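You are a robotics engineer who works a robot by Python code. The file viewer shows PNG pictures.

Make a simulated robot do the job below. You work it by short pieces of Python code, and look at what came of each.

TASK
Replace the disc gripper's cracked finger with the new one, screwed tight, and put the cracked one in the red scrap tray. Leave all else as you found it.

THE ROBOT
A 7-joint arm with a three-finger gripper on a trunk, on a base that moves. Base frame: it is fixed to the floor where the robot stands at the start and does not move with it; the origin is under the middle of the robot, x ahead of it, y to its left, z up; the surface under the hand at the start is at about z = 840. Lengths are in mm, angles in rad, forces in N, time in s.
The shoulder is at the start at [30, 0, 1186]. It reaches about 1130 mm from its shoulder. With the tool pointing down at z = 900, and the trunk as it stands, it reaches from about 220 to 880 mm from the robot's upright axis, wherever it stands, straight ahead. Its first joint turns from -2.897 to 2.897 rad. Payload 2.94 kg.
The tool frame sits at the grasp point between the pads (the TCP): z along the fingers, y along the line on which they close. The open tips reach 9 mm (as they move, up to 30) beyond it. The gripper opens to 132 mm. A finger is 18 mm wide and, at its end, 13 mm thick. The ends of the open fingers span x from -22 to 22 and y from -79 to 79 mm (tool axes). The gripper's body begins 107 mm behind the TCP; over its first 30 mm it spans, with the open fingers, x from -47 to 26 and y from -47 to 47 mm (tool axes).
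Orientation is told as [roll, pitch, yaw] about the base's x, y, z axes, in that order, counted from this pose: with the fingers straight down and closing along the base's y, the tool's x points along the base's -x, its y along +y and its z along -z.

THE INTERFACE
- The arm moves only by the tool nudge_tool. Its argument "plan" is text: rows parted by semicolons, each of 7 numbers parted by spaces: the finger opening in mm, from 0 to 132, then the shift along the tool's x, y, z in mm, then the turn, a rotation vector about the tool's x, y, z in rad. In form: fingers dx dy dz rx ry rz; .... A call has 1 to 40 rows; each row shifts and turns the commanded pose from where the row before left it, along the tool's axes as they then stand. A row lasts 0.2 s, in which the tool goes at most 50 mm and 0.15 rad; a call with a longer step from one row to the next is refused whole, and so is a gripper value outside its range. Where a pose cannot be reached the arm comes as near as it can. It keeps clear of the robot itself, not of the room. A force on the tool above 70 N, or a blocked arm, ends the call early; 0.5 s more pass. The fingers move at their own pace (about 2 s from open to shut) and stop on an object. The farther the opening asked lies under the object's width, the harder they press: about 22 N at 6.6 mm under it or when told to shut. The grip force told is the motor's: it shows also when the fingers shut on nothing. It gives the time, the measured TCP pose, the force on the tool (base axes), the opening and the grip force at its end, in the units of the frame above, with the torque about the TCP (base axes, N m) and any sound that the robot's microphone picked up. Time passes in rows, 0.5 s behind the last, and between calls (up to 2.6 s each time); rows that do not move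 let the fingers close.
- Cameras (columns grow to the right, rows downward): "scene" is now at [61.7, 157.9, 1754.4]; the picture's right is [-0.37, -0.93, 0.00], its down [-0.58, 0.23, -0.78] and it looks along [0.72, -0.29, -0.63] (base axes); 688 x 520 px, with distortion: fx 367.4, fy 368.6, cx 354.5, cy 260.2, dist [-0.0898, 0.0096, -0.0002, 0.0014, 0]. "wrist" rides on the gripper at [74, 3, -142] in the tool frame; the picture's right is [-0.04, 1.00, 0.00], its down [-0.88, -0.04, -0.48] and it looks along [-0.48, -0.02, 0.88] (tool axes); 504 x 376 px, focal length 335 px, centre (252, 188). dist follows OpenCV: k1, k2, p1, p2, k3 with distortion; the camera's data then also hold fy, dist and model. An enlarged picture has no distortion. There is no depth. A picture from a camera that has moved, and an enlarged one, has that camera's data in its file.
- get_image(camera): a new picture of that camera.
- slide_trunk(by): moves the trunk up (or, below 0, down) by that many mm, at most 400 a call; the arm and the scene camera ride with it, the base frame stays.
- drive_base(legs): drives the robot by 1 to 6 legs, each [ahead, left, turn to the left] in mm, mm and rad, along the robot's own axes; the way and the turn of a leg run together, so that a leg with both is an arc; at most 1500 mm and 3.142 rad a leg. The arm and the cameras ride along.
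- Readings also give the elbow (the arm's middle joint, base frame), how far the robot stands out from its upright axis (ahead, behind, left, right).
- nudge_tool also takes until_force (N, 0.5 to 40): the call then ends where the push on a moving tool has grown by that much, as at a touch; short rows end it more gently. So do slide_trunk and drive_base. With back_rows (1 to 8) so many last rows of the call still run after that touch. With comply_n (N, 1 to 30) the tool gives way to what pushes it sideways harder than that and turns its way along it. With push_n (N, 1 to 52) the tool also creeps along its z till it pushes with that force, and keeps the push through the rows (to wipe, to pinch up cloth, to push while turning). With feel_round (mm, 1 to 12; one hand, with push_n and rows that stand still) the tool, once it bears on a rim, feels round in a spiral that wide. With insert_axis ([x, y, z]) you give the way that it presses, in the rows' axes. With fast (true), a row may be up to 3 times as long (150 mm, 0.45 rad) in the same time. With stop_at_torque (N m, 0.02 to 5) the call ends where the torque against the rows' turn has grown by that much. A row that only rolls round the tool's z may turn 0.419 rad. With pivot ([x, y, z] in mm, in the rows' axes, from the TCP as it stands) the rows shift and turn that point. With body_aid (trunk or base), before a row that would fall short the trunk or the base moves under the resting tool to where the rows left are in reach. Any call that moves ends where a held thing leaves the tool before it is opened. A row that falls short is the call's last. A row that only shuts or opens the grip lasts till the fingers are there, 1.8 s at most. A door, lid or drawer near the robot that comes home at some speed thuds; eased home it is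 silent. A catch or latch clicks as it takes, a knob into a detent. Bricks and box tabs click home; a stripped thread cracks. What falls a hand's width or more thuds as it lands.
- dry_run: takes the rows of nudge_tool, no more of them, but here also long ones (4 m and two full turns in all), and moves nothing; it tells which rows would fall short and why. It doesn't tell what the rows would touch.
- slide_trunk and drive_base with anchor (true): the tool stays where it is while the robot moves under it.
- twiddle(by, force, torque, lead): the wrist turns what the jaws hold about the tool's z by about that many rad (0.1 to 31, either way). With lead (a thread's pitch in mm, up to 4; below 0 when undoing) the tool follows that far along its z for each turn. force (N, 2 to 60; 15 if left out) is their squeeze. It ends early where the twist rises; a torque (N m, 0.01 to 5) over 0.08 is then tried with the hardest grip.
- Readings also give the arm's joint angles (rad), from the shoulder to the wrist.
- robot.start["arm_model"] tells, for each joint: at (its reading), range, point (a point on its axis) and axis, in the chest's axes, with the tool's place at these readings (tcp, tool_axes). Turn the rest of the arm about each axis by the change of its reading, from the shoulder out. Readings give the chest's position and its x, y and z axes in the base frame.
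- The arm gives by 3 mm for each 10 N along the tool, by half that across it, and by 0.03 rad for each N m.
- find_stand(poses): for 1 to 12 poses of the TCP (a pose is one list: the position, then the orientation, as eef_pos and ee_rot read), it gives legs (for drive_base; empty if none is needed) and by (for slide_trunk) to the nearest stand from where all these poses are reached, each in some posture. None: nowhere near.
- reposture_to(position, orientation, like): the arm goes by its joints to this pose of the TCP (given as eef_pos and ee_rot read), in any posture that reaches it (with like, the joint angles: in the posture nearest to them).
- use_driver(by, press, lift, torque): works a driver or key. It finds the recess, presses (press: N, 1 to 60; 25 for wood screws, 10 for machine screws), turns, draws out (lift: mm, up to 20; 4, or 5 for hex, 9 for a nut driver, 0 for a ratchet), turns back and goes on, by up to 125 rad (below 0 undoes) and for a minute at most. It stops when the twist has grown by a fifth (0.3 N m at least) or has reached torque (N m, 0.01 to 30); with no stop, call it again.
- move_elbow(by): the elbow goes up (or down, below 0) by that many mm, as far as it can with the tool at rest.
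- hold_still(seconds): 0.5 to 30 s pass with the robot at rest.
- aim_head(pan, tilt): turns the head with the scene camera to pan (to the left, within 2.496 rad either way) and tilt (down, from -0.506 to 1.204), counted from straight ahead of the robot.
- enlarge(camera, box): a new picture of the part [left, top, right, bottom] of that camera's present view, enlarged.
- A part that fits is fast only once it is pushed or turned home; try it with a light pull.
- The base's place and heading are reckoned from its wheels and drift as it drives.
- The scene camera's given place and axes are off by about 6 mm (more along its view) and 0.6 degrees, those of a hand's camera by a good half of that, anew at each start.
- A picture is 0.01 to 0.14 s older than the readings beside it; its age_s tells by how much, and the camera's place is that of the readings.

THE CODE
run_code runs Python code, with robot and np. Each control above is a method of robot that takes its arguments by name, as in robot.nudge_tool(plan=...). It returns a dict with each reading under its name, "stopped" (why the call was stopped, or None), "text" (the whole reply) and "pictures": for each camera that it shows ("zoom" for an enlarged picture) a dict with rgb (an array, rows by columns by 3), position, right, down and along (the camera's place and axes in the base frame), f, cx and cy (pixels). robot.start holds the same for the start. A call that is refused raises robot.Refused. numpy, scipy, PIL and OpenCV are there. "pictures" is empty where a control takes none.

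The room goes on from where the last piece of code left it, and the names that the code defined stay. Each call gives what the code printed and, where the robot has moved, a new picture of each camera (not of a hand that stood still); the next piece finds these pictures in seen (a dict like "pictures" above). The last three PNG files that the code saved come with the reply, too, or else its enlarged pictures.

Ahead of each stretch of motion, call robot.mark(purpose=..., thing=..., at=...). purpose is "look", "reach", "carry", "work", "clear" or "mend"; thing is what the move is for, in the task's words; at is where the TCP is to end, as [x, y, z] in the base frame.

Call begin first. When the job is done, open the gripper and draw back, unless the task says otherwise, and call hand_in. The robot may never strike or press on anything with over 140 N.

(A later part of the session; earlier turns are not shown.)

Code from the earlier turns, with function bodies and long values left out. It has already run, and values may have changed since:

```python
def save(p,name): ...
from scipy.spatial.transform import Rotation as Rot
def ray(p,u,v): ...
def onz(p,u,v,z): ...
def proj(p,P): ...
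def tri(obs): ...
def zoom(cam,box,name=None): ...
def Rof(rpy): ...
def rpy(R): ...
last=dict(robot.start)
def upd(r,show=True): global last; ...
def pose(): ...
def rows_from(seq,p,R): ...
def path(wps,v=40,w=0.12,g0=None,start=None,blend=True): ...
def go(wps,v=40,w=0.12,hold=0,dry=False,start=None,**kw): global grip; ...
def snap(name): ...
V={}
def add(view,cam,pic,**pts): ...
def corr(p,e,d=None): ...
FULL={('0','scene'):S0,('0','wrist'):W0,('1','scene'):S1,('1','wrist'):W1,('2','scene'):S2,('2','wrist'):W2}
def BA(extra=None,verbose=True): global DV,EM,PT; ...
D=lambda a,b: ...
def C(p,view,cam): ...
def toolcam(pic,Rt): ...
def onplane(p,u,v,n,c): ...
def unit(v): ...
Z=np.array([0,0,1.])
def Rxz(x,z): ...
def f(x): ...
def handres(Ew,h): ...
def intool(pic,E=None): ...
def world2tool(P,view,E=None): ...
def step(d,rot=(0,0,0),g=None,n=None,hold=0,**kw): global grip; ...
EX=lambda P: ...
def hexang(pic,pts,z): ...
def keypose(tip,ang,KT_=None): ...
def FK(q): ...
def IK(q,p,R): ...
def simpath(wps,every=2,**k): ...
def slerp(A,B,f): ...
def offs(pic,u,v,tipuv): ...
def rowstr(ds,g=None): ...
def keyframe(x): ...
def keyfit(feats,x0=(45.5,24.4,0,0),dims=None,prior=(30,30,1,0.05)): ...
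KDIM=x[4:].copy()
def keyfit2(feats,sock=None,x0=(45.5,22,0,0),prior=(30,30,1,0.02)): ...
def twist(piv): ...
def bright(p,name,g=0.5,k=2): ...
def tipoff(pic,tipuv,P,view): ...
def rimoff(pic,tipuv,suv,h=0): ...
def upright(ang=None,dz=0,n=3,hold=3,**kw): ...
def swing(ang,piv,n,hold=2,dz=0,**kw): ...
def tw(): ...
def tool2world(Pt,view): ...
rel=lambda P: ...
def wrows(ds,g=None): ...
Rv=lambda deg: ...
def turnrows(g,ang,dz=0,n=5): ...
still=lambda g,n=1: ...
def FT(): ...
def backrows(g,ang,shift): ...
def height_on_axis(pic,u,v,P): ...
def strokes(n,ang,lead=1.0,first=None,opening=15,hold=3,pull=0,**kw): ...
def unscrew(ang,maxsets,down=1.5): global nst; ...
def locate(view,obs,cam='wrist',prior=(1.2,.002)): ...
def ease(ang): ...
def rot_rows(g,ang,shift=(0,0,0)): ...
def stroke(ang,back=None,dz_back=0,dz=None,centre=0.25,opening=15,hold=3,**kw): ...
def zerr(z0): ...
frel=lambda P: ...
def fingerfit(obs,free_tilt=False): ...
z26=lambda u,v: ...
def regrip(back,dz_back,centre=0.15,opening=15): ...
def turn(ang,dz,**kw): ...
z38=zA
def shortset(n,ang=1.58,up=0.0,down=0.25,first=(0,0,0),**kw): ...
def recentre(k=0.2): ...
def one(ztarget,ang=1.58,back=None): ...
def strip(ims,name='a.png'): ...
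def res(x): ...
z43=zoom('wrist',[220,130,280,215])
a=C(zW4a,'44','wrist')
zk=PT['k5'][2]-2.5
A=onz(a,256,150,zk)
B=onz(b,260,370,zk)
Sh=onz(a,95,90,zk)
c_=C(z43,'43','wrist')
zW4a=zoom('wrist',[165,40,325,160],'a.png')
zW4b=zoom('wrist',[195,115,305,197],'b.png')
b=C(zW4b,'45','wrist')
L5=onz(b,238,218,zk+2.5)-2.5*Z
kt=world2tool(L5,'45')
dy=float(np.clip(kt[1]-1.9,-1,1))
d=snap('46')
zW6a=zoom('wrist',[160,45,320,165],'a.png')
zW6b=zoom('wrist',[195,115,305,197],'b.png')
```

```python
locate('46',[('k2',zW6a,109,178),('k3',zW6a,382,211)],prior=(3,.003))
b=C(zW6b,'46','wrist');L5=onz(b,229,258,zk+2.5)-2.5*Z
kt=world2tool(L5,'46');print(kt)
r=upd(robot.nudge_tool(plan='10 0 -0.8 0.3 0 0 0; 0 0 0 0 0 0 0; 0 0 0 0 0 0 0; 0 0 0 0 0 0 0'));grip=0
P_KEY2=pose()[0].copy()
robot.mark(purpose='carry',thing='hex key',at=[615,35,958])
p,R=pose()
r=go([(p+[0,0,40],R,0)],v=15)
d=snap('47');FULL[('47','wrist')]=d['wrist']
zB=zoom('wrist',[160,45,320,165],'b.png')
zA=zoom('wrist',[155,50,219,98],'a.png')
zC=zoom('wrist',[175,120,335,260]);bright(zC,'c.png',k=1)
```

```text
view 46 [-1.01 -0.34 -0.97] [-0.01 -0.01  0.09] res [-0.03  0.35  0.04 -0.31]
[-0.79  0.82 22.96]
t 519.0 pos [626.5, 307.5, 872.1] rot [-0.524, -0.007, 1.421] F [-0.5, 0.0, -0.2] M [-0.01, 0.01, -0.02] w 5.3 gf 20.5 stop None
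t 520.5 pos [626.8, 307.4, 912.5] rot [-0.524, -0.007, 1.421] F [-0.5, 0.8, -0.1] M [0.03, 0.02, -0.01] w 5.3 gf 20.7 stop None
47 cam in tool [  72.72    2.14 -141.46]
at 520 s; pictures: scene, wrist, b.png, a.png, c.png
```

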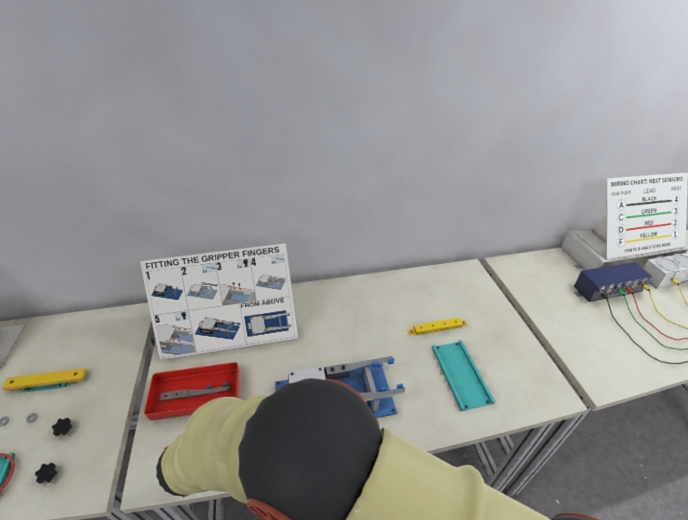

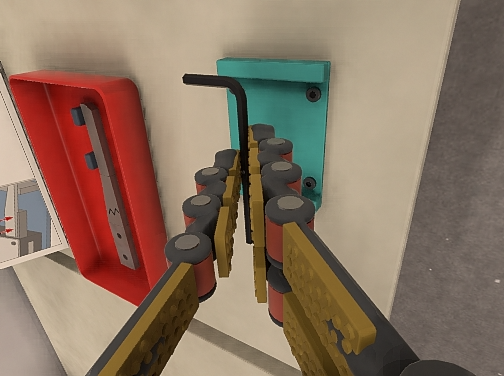

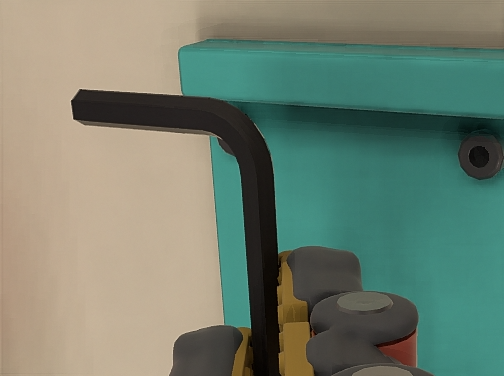

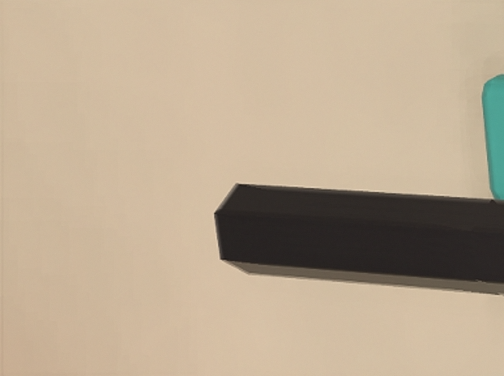

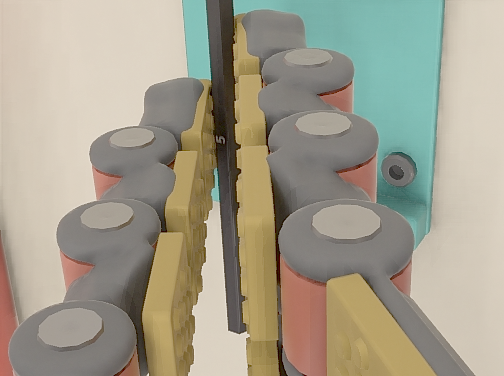

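```python
x=keyfit2([('label',zC,220,139),('long',zC,237,333),('tip',zA,243,229),('axis',zA,500,246.5),('axis',zB,190,114)],prior=(30,1.0,1,0.02),x0=(44,22.7,0,0))
c,KX,KD,KN=keyframe(x);KT=c+KD*KDIM[1];print(KT,KX,KD)
q=np.array([-0.47,0.17,0.78,2.15,-1.94,1.03,-1.62])
for a in (251,216,180,150,130,115):
    x_,Q=keypose(PT['s1'],a);q,e=IK(q,x_,Q);print(a,q,round(e,4),FK(q)[2][5].round(0))
p,R=pose()
q1,Q1=keypose(PT['s1']+[1,1.6,8],216.0)
wps=[([620,215,985],slerp(R,Q1,0.45),0),(q1+[-3,25,24],slerp(R,Q1,0.93),0),(q1+[0,0,8],Q1,0),(q1,Q1,0)]
simpath(wps,every=4)
```

```text
corner [43.4   0.   24.21] pitch,roll [-0.04  0.05] z at grip 24.186437389703634 res [-0.35  0.36  0.26 -0.17 -0.87  0.09  0.7  -0.02  1.51 -0.    0.05]
[ 43.39 -29.23  41.06] [1. 0. 0.] [-0.   -0.87  0.5 ]
251 [-0.2   0.05  0.89  2.23 -2.62  1.07 -1.55] 0.0 [ 400.   51. 1094.]
216 [-0.54  0.27  0.69  2.05 -1.58  1.04 -1.73] 0.0 [ 470.  189. 1094.]
180 [-0.52  0.53  0.49  1.72 -0.9   1.27 -1.92] 0.0 [ 610.  263. 1094.]
150 [-0.4   0.74  0.37  1.44 -0.55  1.54 -1.92] 0.0001 [ 743.  251. 1094.]
130 [-0.3   0.87  0.3   1.27 -0.35  1.71 -1.83] 0.0 [ 820.  206. 1094.]
115 [-0.22  0.94  0.26  1.16 -0.2   1.81 -1.73] 0.0001 [ 865.  156. 1094.]
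0 [-0.76 -0.05  1.16  1.45 -1.05  0.46  0.25] e0.000 tcp [627. 305. 915.] wrist [ 496.  325. 1148.] elbow [ 308.  146. 1472.]
4 [-0.72  0.09  0.86  1.62 -0.82  0.57 -0.41] e0.000 tcp [624. 269. 942.] wrist [ 523.  322. 1185.] elbow [ 327.  151. 1508.]
8 [-0.71  0.15  0.7   1.67 -0.74  0.76 -0.93] e0.000 tcp [621. 232. 972.] wrist [ 540.  328. 1208.] elbow [ 334.  153. 1523.]
12 [-0.69  0.17  0.66  1.73 -0.84  0.9  -1.31] e0.000 tcp [617. 176. 987.] wrist [ 539.  315. 1202.] elbow [ 338.  151. 1526.]
16 [-0.65  0.16  0.68  1.83 -1.05  0.97 -1.57] e0.000 tcp [611. 105. 989.] wrist [ 519.  276. 1173.] elbow [ 342.  143. 1525.]
20 [-0.59  0.13  0.73  1.96 -1.35  1.02 -1.76] e0.000 tcp [605.  33. 992.] wrist [ 485.  221. 1141.] elbow [ 347.  129. 1522.]
23 [-0.54  0.17  0.8   1.98 -1.55  1.04 -1.79] e0.000 tcp [608.   3. 968.] wrist [ 471.  190. 1102.] elbow [ 369.  130. 1500.]
at 520 s; pictures: none, as the robot has not moved
```

```python
robot.mark(purpose='carry',thing='hex key',at=q1.tolist())
r=go(wps)
d=snap('48');FULL[('48','wrist')]=d['wrist']
zA=zoom('wrist',[145,50,209,98]);bright(zA,'a.png',g=0.6,k=2)
zD=zoom('wrist',[60,0,340,210],'b.png')
```

```text
t 525.8 pos [608.4, 2.9, 971.3] rot [1.049, -0.002, -2.514] F [-0.1, -0.4, 0.3] M [0.0, -0.02, 0.0] w 5.3 gf 20.6 stop None
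48 cam in tool [  75.8     2.23 -142.08]
at 526 s; pictures: scene, wrist, a.png, b.png
```

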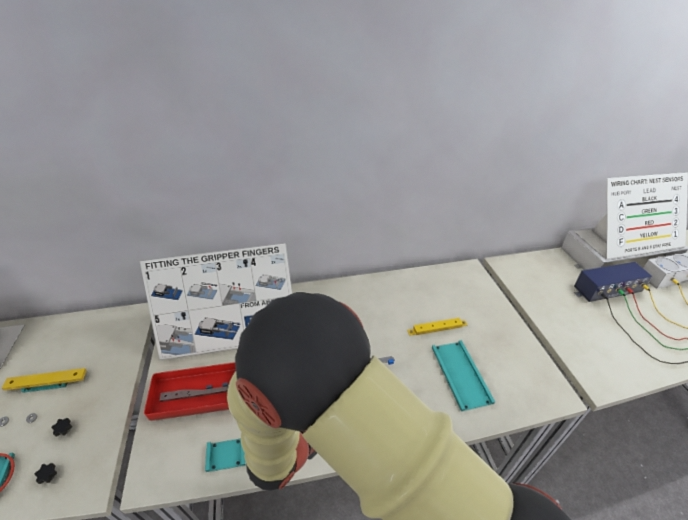

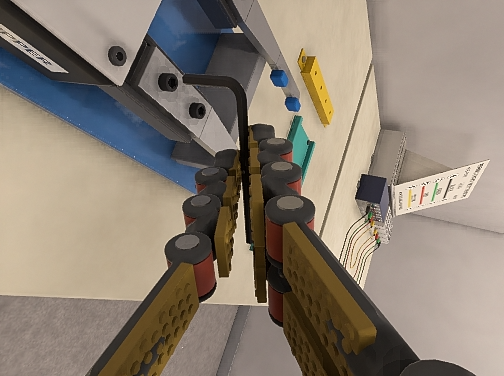

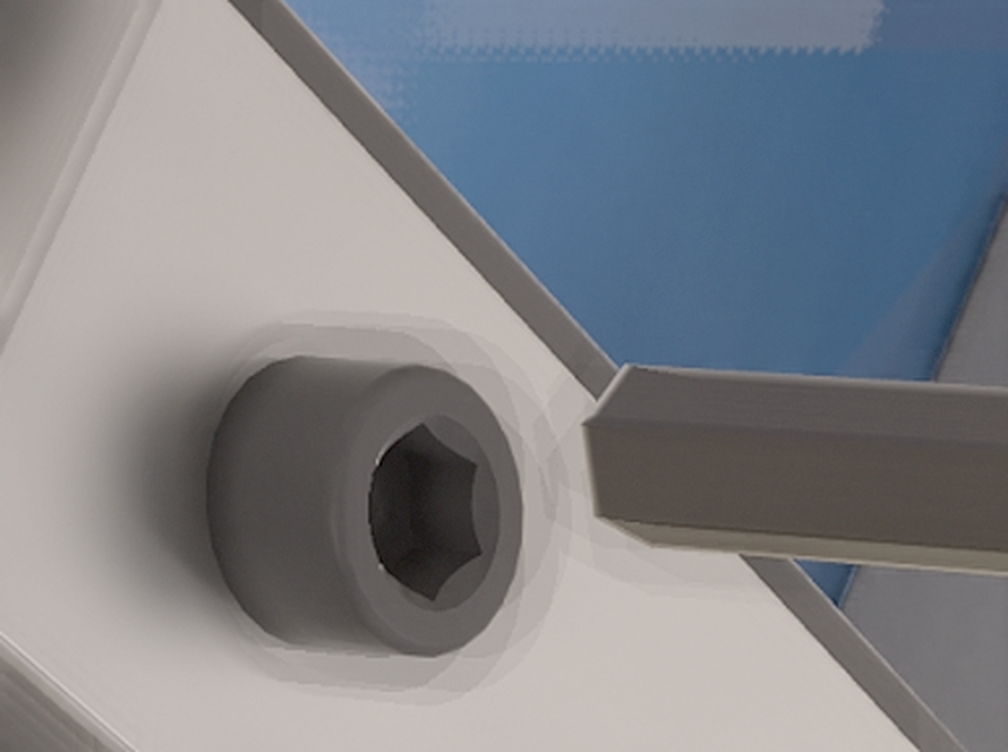

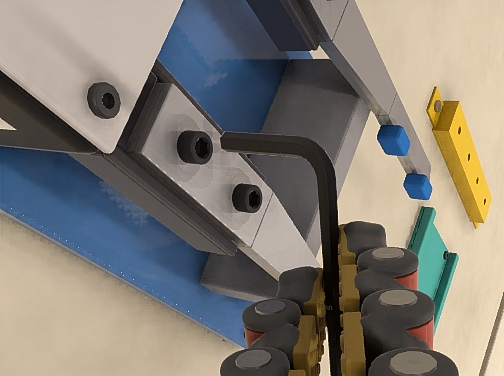

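```python
locate('48',[('s1',zA,433/2,511/2),('s2',zD,253,198),('c2',zD,108,101),('h2',zD,459,158),('h3',zD,471,181),('h4',zD,484,201)],prior=(3,.003))
o=tipoff(zA,(639/2,456/2),PT['s1'],'48')
c_=C(zA,'48','wrist');print([np.degrees(np.arctan2(*(onz(c_,u/2,v/2,PT['s1'][2]-0.15)-onz(c_,433/2,511/2,PT['s1'][2]))[[1,0]]))%60 for u,v in [(424,423),(476,463),(482,552),(434,601)]])
robot.mark(purpose='reach',thing='inner screw',at=(pose()[0]+[0,0,-14]).tolist())
r=step(o[0]*0.85*KX+o[1]*0.85*KN+(o[2]-2.5)*KD,n=3)
d=snap('49');FULL[('49','wrist')]=d['wrist']
zA=zoom('wrist',[155,50,219,98]);bright(zA,'a.png',g=0.6,k=2)
zD=zoom('wrist',[60,0,340,210],'b.png')
```

```text
view 48 [-3.65  2.85  2.47] [-0.32 -0.49  0.18] res [-0.08  0.2  -1.46 -0.2   0.51  0.06  7.54 -1.    1.64 -0.37 -7.35  0.75]
tip [ 43.44 -29.16  41.01] offset radial,normal,down [-3.8   6.12 15.45]
[np.float64(28.82710764941359), np.float64(29.20396279528137), np.float64(27.469058397236736), np.float64(27.148154764236864)]
t 526.6 pos [608.2, -3.7, 957.2] rot [1.049, -0.001, -2.516] F [0.3, -0.7, 0.4] M [-0.04, -0.06, -0.01] w 5.3 gf 21.1 stop None
49 cam in tool [  75.09    2.14 -144.5 ]
at 527 s; pictures: scene, wrist, a.png, b.png
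```

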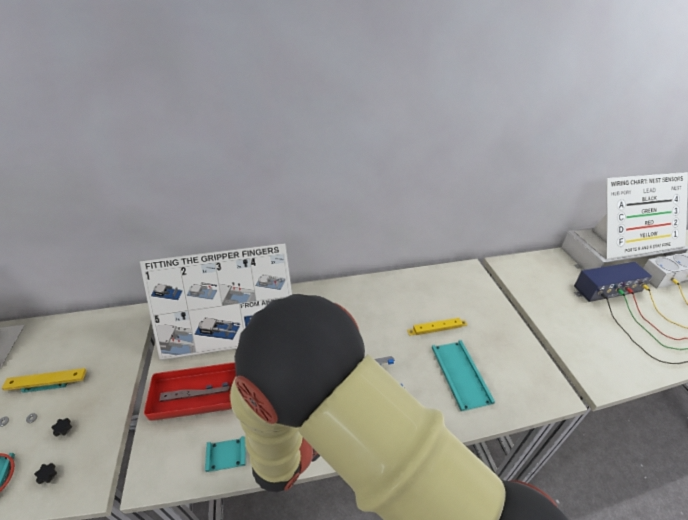

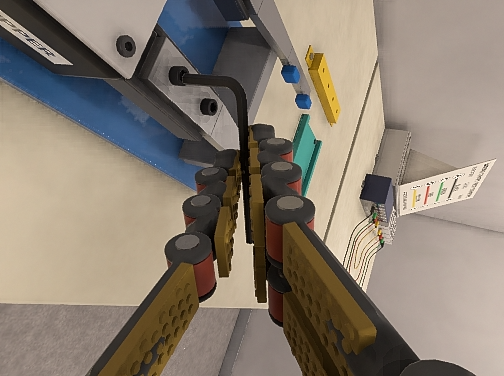

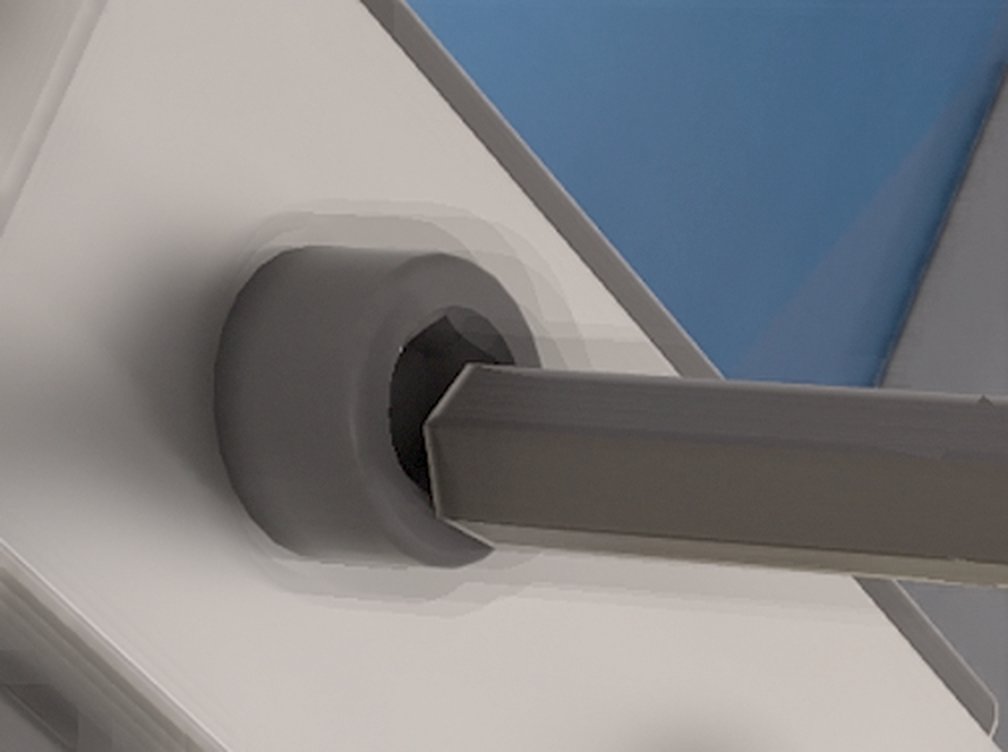

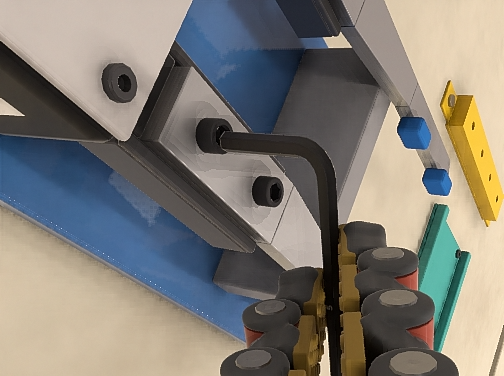

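```python
zE=zoom('wrist',[105,25,235,125]);bright(zE,'a.png',g=0.6,k=2)
zF=zoom('wrist',[270,35,370,160]);bright(zF,'b.png',g=0.8,k=2)
```

```text
at 527 s; pictures: a.png, b.png
```

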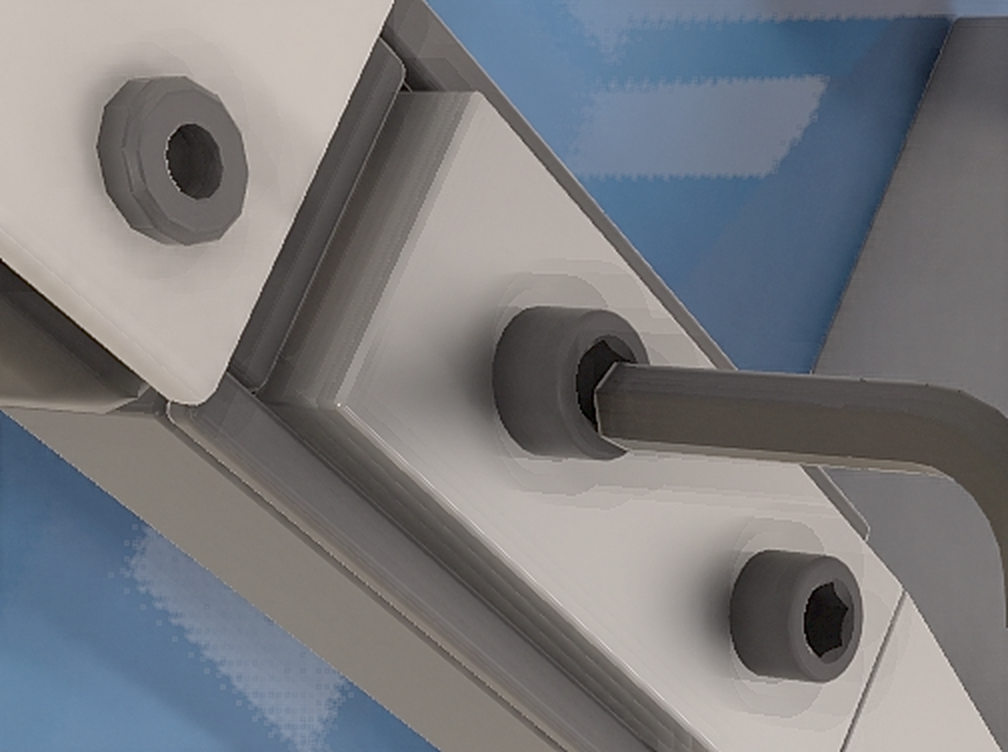

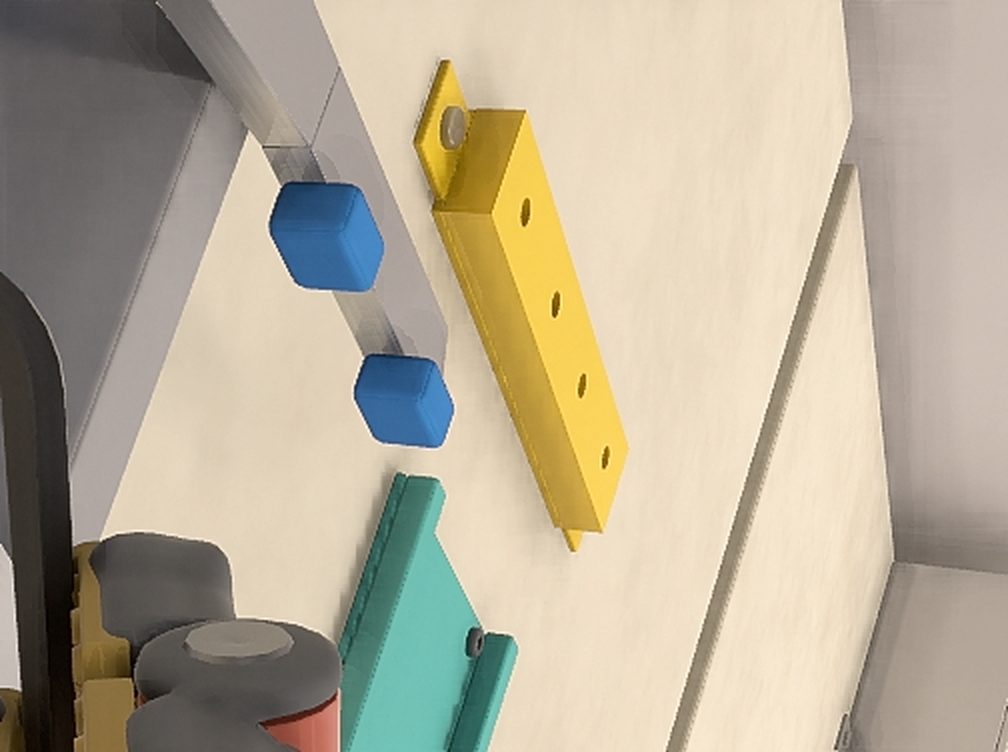

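```python
locate('49',[('s1',zA,453/2,407/2),('s2',zE,828/2,619/2),('c2',zE,193/2,161/2),('h1',zF,526/2,212/2),('h2',zF,556/2,303/2),('h3',zF,582/2,385/2),('h4',zF,605/2,457/2)],prior=(3,.003))
o=tipoff(zA,(482/2,456/2),PT['s1'],'49')
c_=C(zE,'49','wrist');print('s2',[np.degrees(np.arctan2(*(onz(c_,u/2,v/2,PT['s2'][2]-0.15)-onz(c_,828/2,619/2,PT['s2'][2]))[[1,0]]))%60 for u,v in [(833,582),(847,610),(842,647),(820,658)]])
c_=C(zA,'49','wrist');print('s1',[np.degrees(np.arctan2(*(onz(c_,u/2,v/2,PT['s1'][2]-0.15)-onz(c_,453/2,407/2,PT['s1'][2]))[[1,0]]))%60 for u,v in [(445,315),(497,360)]])
p,R=pose();x_=-R@KX;print('key az',np.degrees(np.arctan2(x_[1],x_[0]))%360)
```

```text
view 49 [-1.01 -1.13  1.84] [0.19 0.13 0.04] res [ 4.01  1.86 -1.9  -2.23 -1.85  0.02 -0.5  -0.71 -0.5   0.73 -0.05  0.25  0.61  0.06]
tip [ 43.44 -29.17  41.02] offset radial,normal,down [ 1.42 -0.23  0.33]
s2 [np.float64(9.438291320792114), np.float64(6.502339295077945), np.float64(7.719142771508814), np.float64(10.620451976782618)]
s1 [np.float64(28.428851306050287), np.float64(27.910841968584435)]
key az 215.81149133947062
at 527 s; pictures: none, as the robot has not moved
```

```python
def tipmove(d,dang=0,n=2,hold=0,**kw):
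    """shift the key's tip by d=(radial,normal,down) and turn it about the vertical by dang degrees"""
    p,R=pose();up=R.T@Z;D=d[0]*KX+d[1]*KN+d[2]*KD;seq=[]
    for f in np.linspace(0,1,n+1)[1:]:
        Q=Rot.from_rotvec(up*np.radians(dang)*f).as_matrix();seq.append((grip,KT+D*f-Q@KT,Q))
    seq+=[seq[-1]]*hold
    return upd(robot.nudge_tool(plan=rows_from(seq,np.zeros(3),np.eye(3)),**kw))
def keylook(v):
    global zA,zE,zF
    d=snap(v);FULL[(v,'wrist')]=d['wrist']
    zA=zoom('wrist',[155,50,219,98]);bright(zA,'a.png',g=0.6,k=2)
    zE=zoom('wrist',[105,25,235,125]);bright(zE,'b.png',g=0.6,k=2)
r=tipmove([1.2,-0.3,-1.2],-7.3,n=3)
keylook('50')
```

```text
t 527.8 pos [608.2, 3.9, 958.2] rot [1.051, -0.005, -2.639] F [0.2, -0.5, -1.2] M [0.03, 0.0, 0.0] w 5.3 gf 20.7 stop None
50 cam in tool [  75.23    3.36 -142.45]
at 528 s; pictures: scene, wrist, a.png, b.png
```

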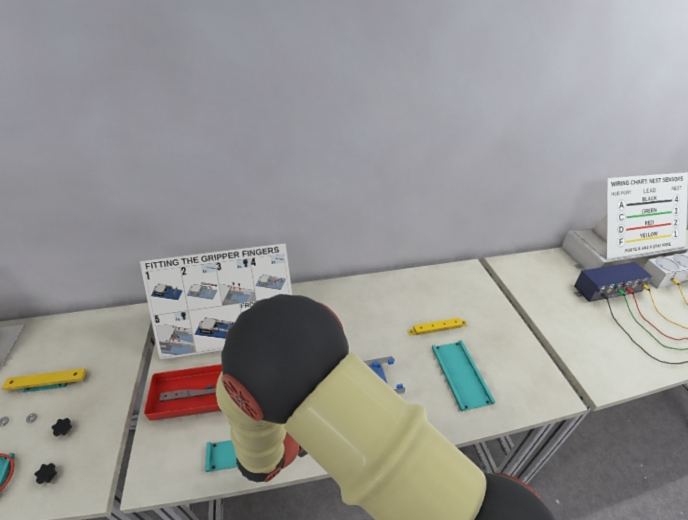

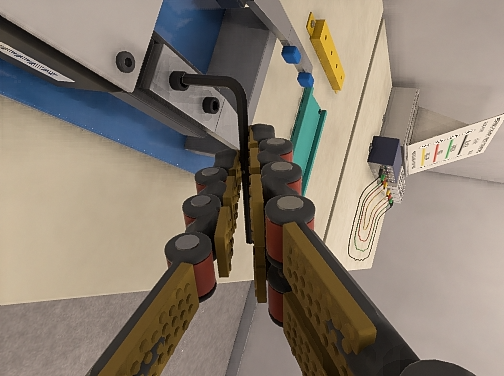

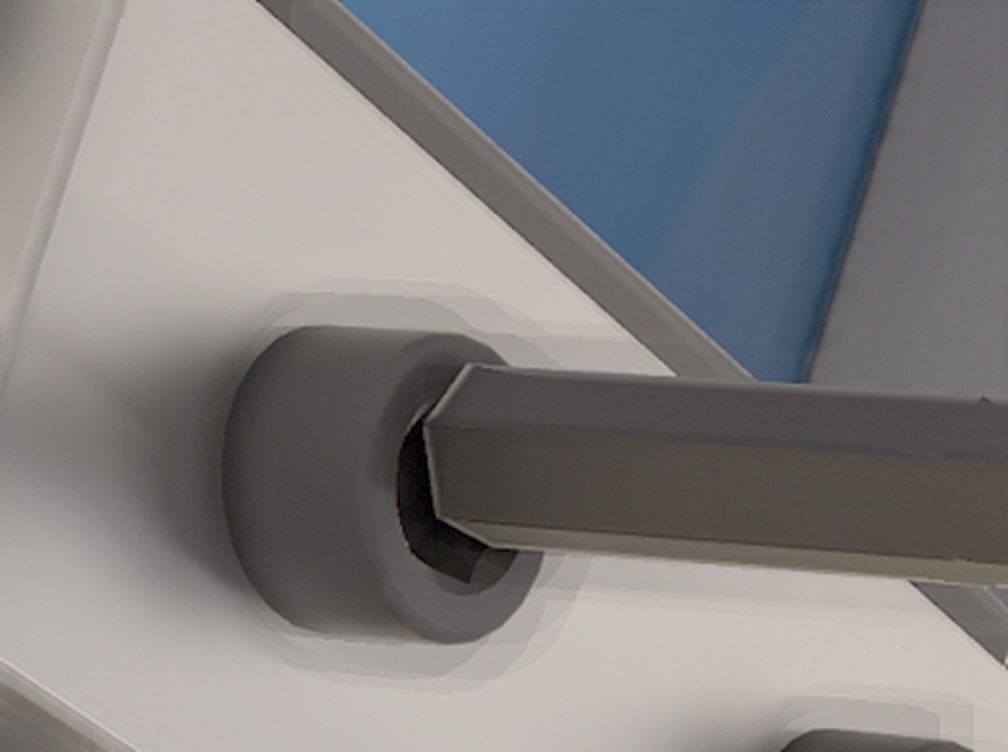

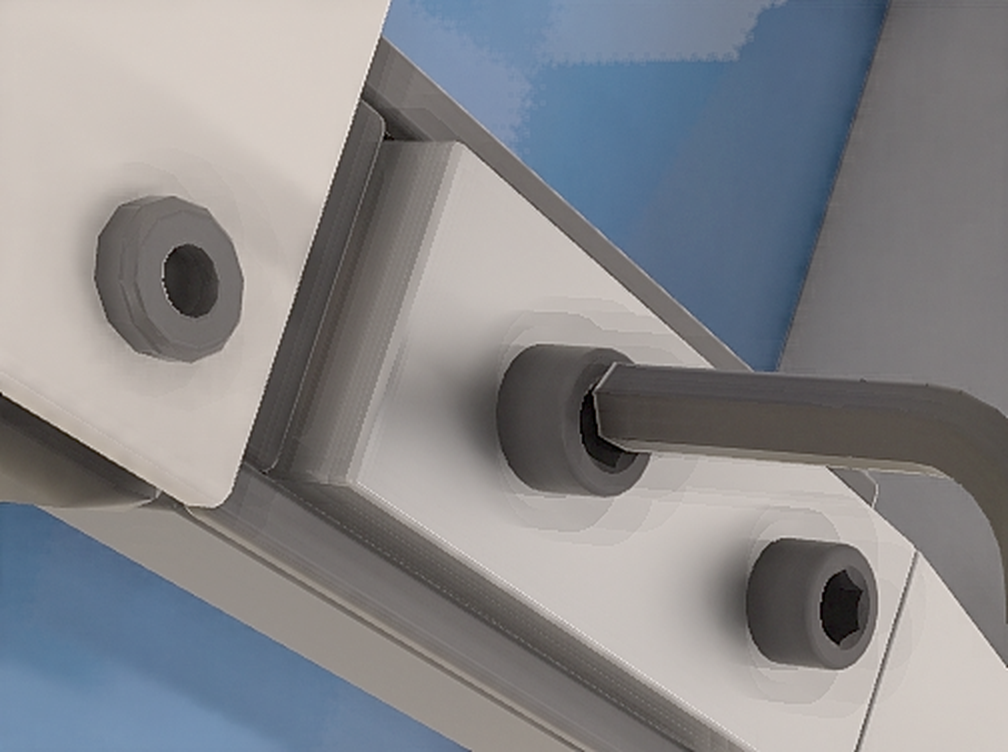

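```python
r=upd(robot.nudge_tool(plan=rowstr([-0.55*KX]+[0.6*KD]*10,0),until_force=3.0))
keylook('51')
```

```text
t 530.1 pos [607.7, 3.3, 953.8] rot [1.049, -0.005, -2.637] F [-0.5, 0.3, 1.0] M [-0.02, -0.01, 0.0] w 5.3 gf 21.0 stop None
51 cam in tool [  74.93    2.81 -143.13]
at 530 s; pictures: scene, wrist, a.png, b.png
```

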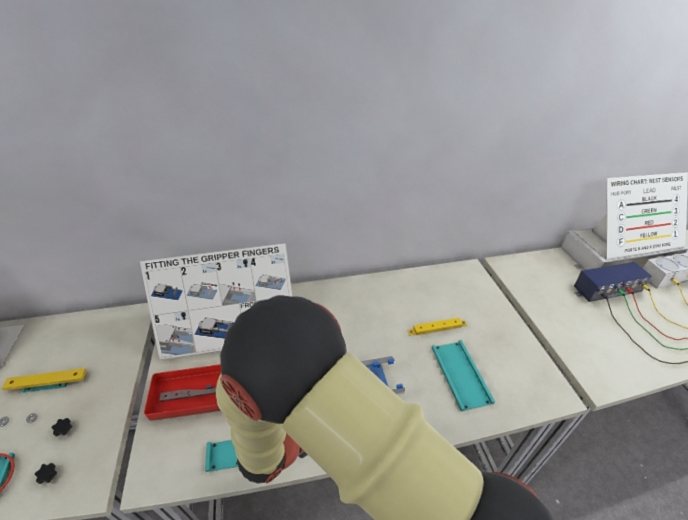

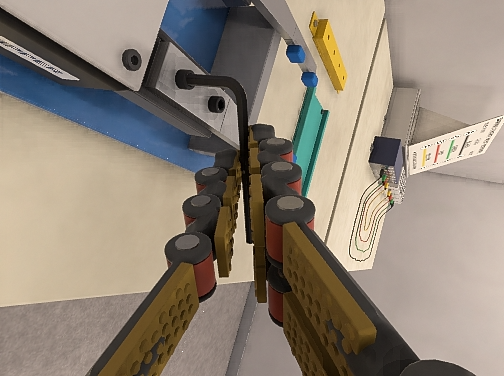

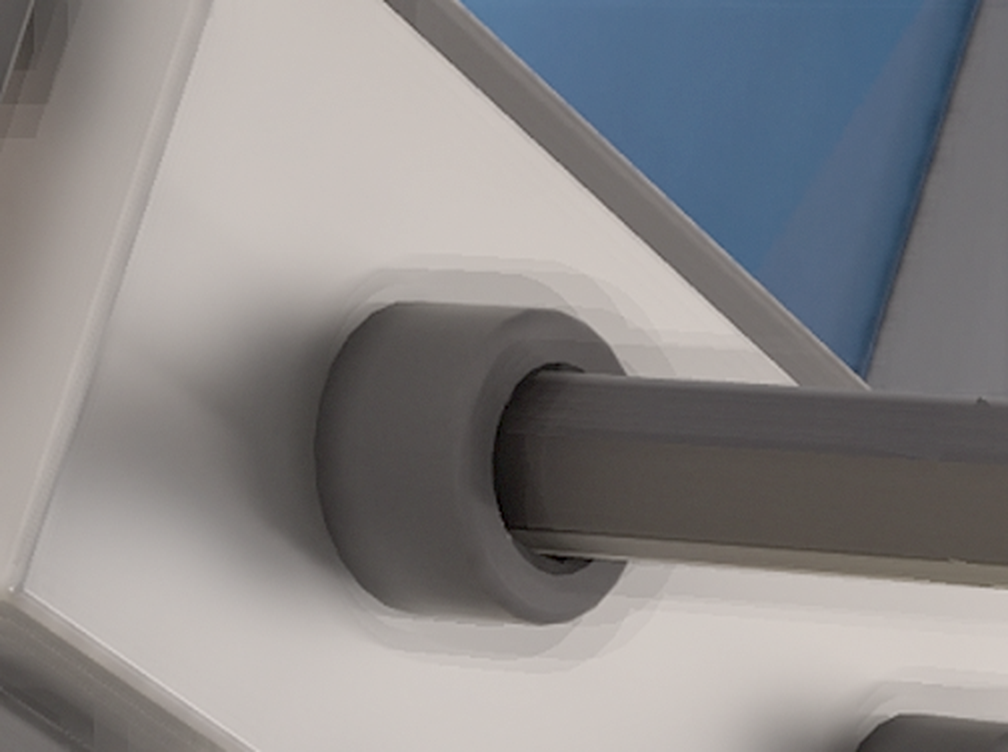

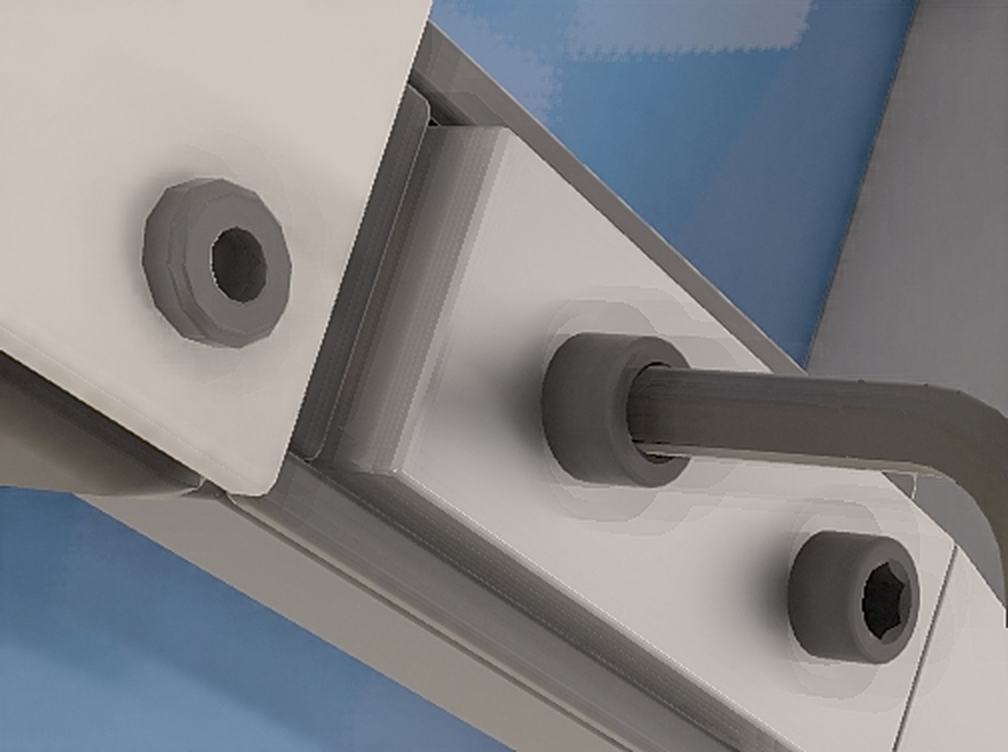

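```python
def kswing(ang,n,dz=0,extra=0,hold=3,**kw):
    p,R=pose();up=R.T@Z
    rows=['0 %.3f %.3f %.3f %.5f %.5f %.5f'%(*(up*(dz if i==0 else 0)+KN*extra/n),*(up*ang/n)) for i in range(n)]
    r=upd(robot.nudge_tool(plan=';'.join(rows+still(0,hold)),pivot=(KT-2*KD).tolist(),**kw));twist(KT);return r
robot.mark(purpose='work',thing='inner screw',at=last['eef_pos'])
r=kswing(-1.3,24,dz=-0.7,stop_at_torque=0.2)
zB=zoom('wrist',[160,45,320,165],'b.png')
zA=zoom('wrist',[155,50,219,98]);bright(zA,'a.png',g=0.6,k=1)
```

```text
t 536.0 pos [634.5, 50.6, 953.4] rot [1.062, -0.023, 2.348] F [-14.9, -0.9, 6.5] M [0.18, 0.55, 0.14] w 6.0 gf 20.9 stop None
   F tool(radial,normal,down) [-9.68 11.05 -6.21] twist about screw 0.81 couple 0.14 azimuth 134.5
at 536 s; pictures: scene, wrist, b.png, a.png
```

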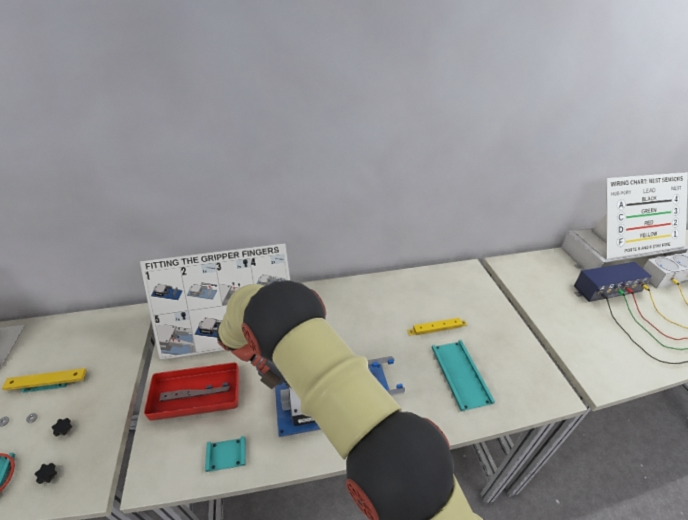

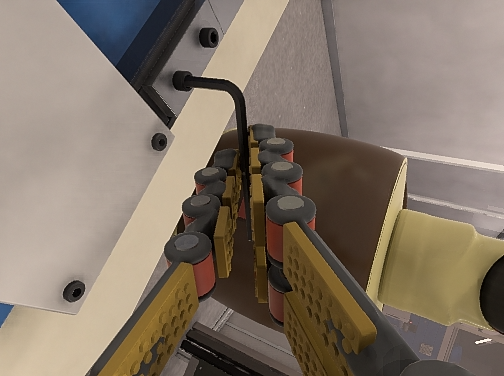

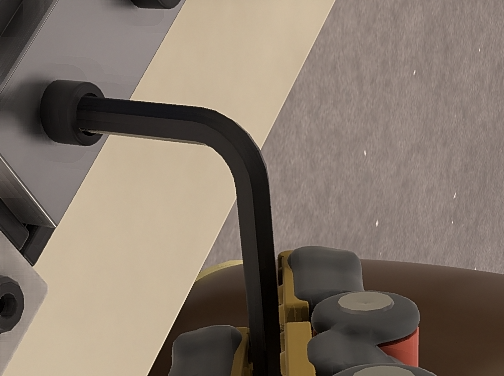

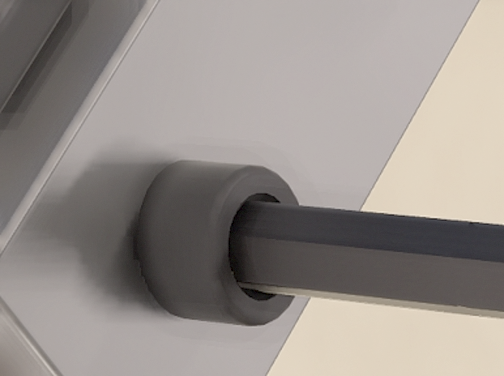

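```python
import inspect
keylook('t_a')
zB=zoom('wrist',[160,45,320,165]);
d=V['t_a'];save(d['wrist'],'w.png') if False else None
bright(d['wrist'],'c.png',g=0.7,k=2)
print(last['text'])
```

```text
t_a cam in tool [  74.76    3.02 -143.7 ]
time_s: 536.0
eef_pos: [634.5, 50.6, 953.4]
ee_rot: [1.062, -0.023, 2.348]
contact_force: [-14.9, -0.9, 6.5]
mean force: [-14.5, -0.89, 6.59]
moment: [0.18, 0.55, 0.14]
grip_width: 6.0
grasp_force: 20.9
joint angles: [-0.318, 0.787, 0.429, 1.246, -0.389, 1.682, -1.874]
elbow: [525.5, 117.0, 1384.8]
joints allow a turn about the tool's z of: [4.887, -1.047]
trunk travel left (down, up): [-250.0, 290.0]
robot x, y, heading: [131.1, -2.0, 0.003]
stands out: [741.0, 285.0, 278.0, 270.0]
chest position: [133.3, 3.0, 1184.9]
chest axes: [[1.0, -0.0007, -0.0029], [0.0007, 1.0, -0.0022], [0.0029, 0.0022, 1.0]]
head pan, tilt: [-0.382, 0.675]
at 536 s; pictures: a.png, b.png, c.png
```

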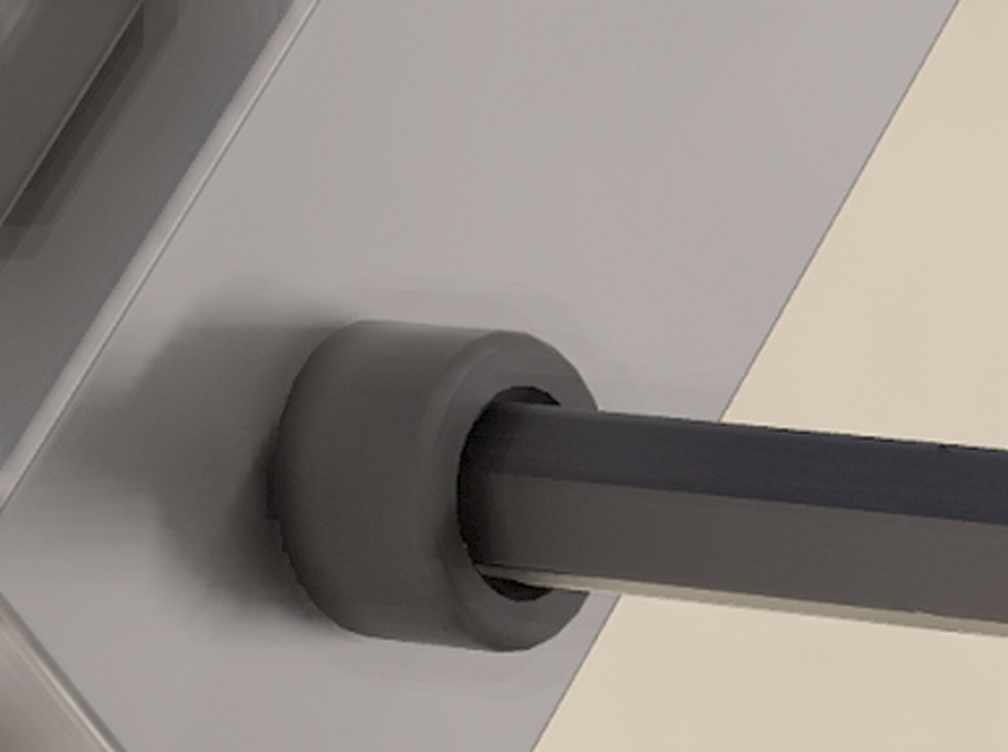

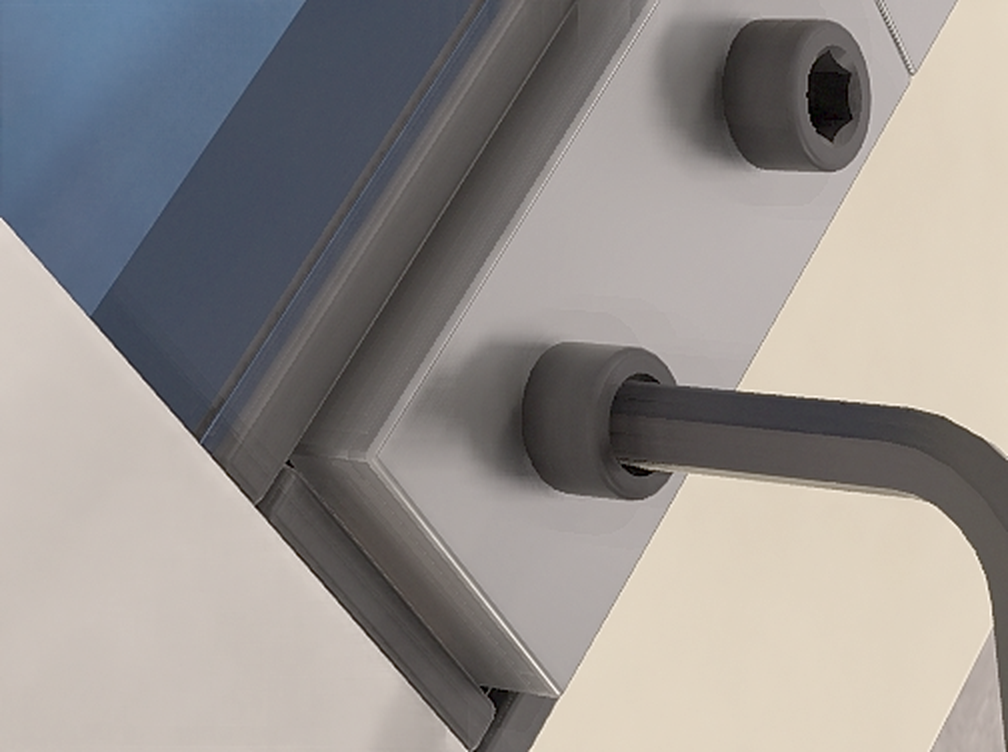

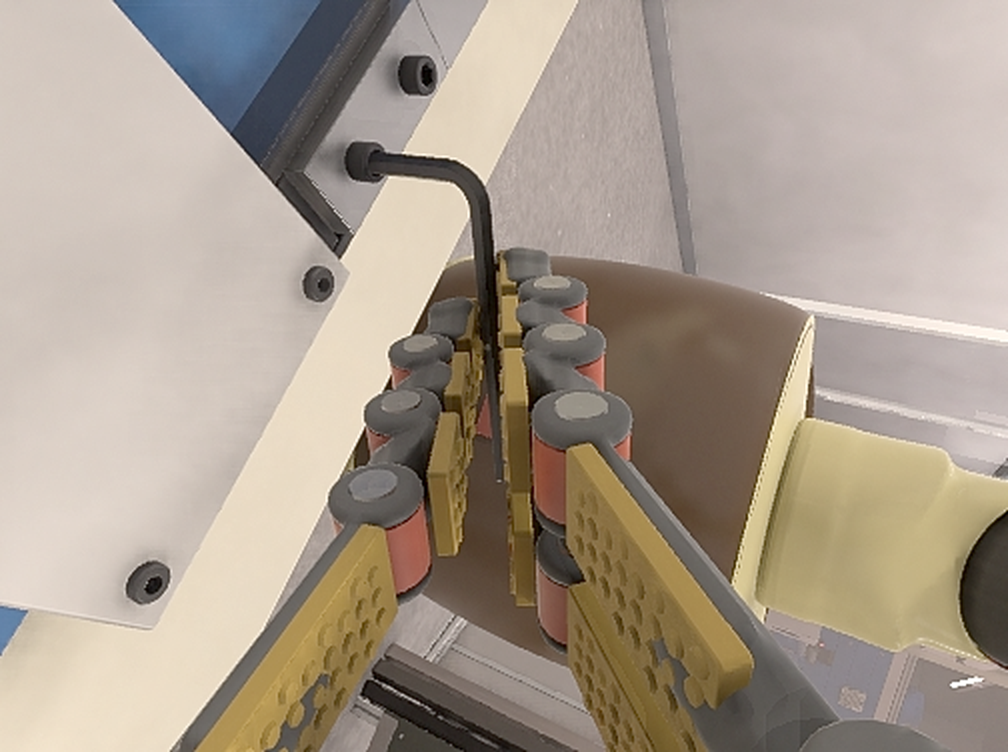

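```python
def padload():
    p,R=pose();F=R.T@np.array(last.get('mean force',last['contact_force']));M=R.T@np.array(last['moment'])
    Mg=M-np.cross(np.array([0,0,24.])/1000,F)
    Fw=R@F;Mw=R@M;S=np.array([SC[0],SC[1],912.])
    Ms=Mw+np.cross((p-S)/1000,Fw)
    print('pad F',F,'pad M',Mg,'| about screw',Ms)
SC=PT['s1'][:2]+[1,1.6]
padload()
p,R=pose();print(R, p+R@KT)
zB=zoom('wrist',[160,45,320,165]);bright(zB,'a.png',g=0.6,k=2)
zC=zoom('wrist',[175,120,335,260]);bright(zC,'b.png',g=0.6,k=2)
sc=robot.get_image(camera='scene')['pictures']['scene'];print(proj(sc,p))
u,v=proj(sc,p+R@np.array([10,0,20]));zs=zoom('scene',[int(u-60),int(v-45),int(u+60),int(v+45)]);bright(zs,'c.png',g=0.7,k=1)
```

```text
pad F [-9.68 10.9   6.47] pad M [-0.01  0.1  -0.51] | about screw [0.48 0.08 0.73]
[[ 0.7  -0.33 -0.63]
 [-0.71 -0.36 -0.6 ]
 [-0.02  0.87 -0.49]] [648.78   5.26 906.88]
[326.25 404.04]
at 536 s; pictures: a.png, b.png, c.png
```

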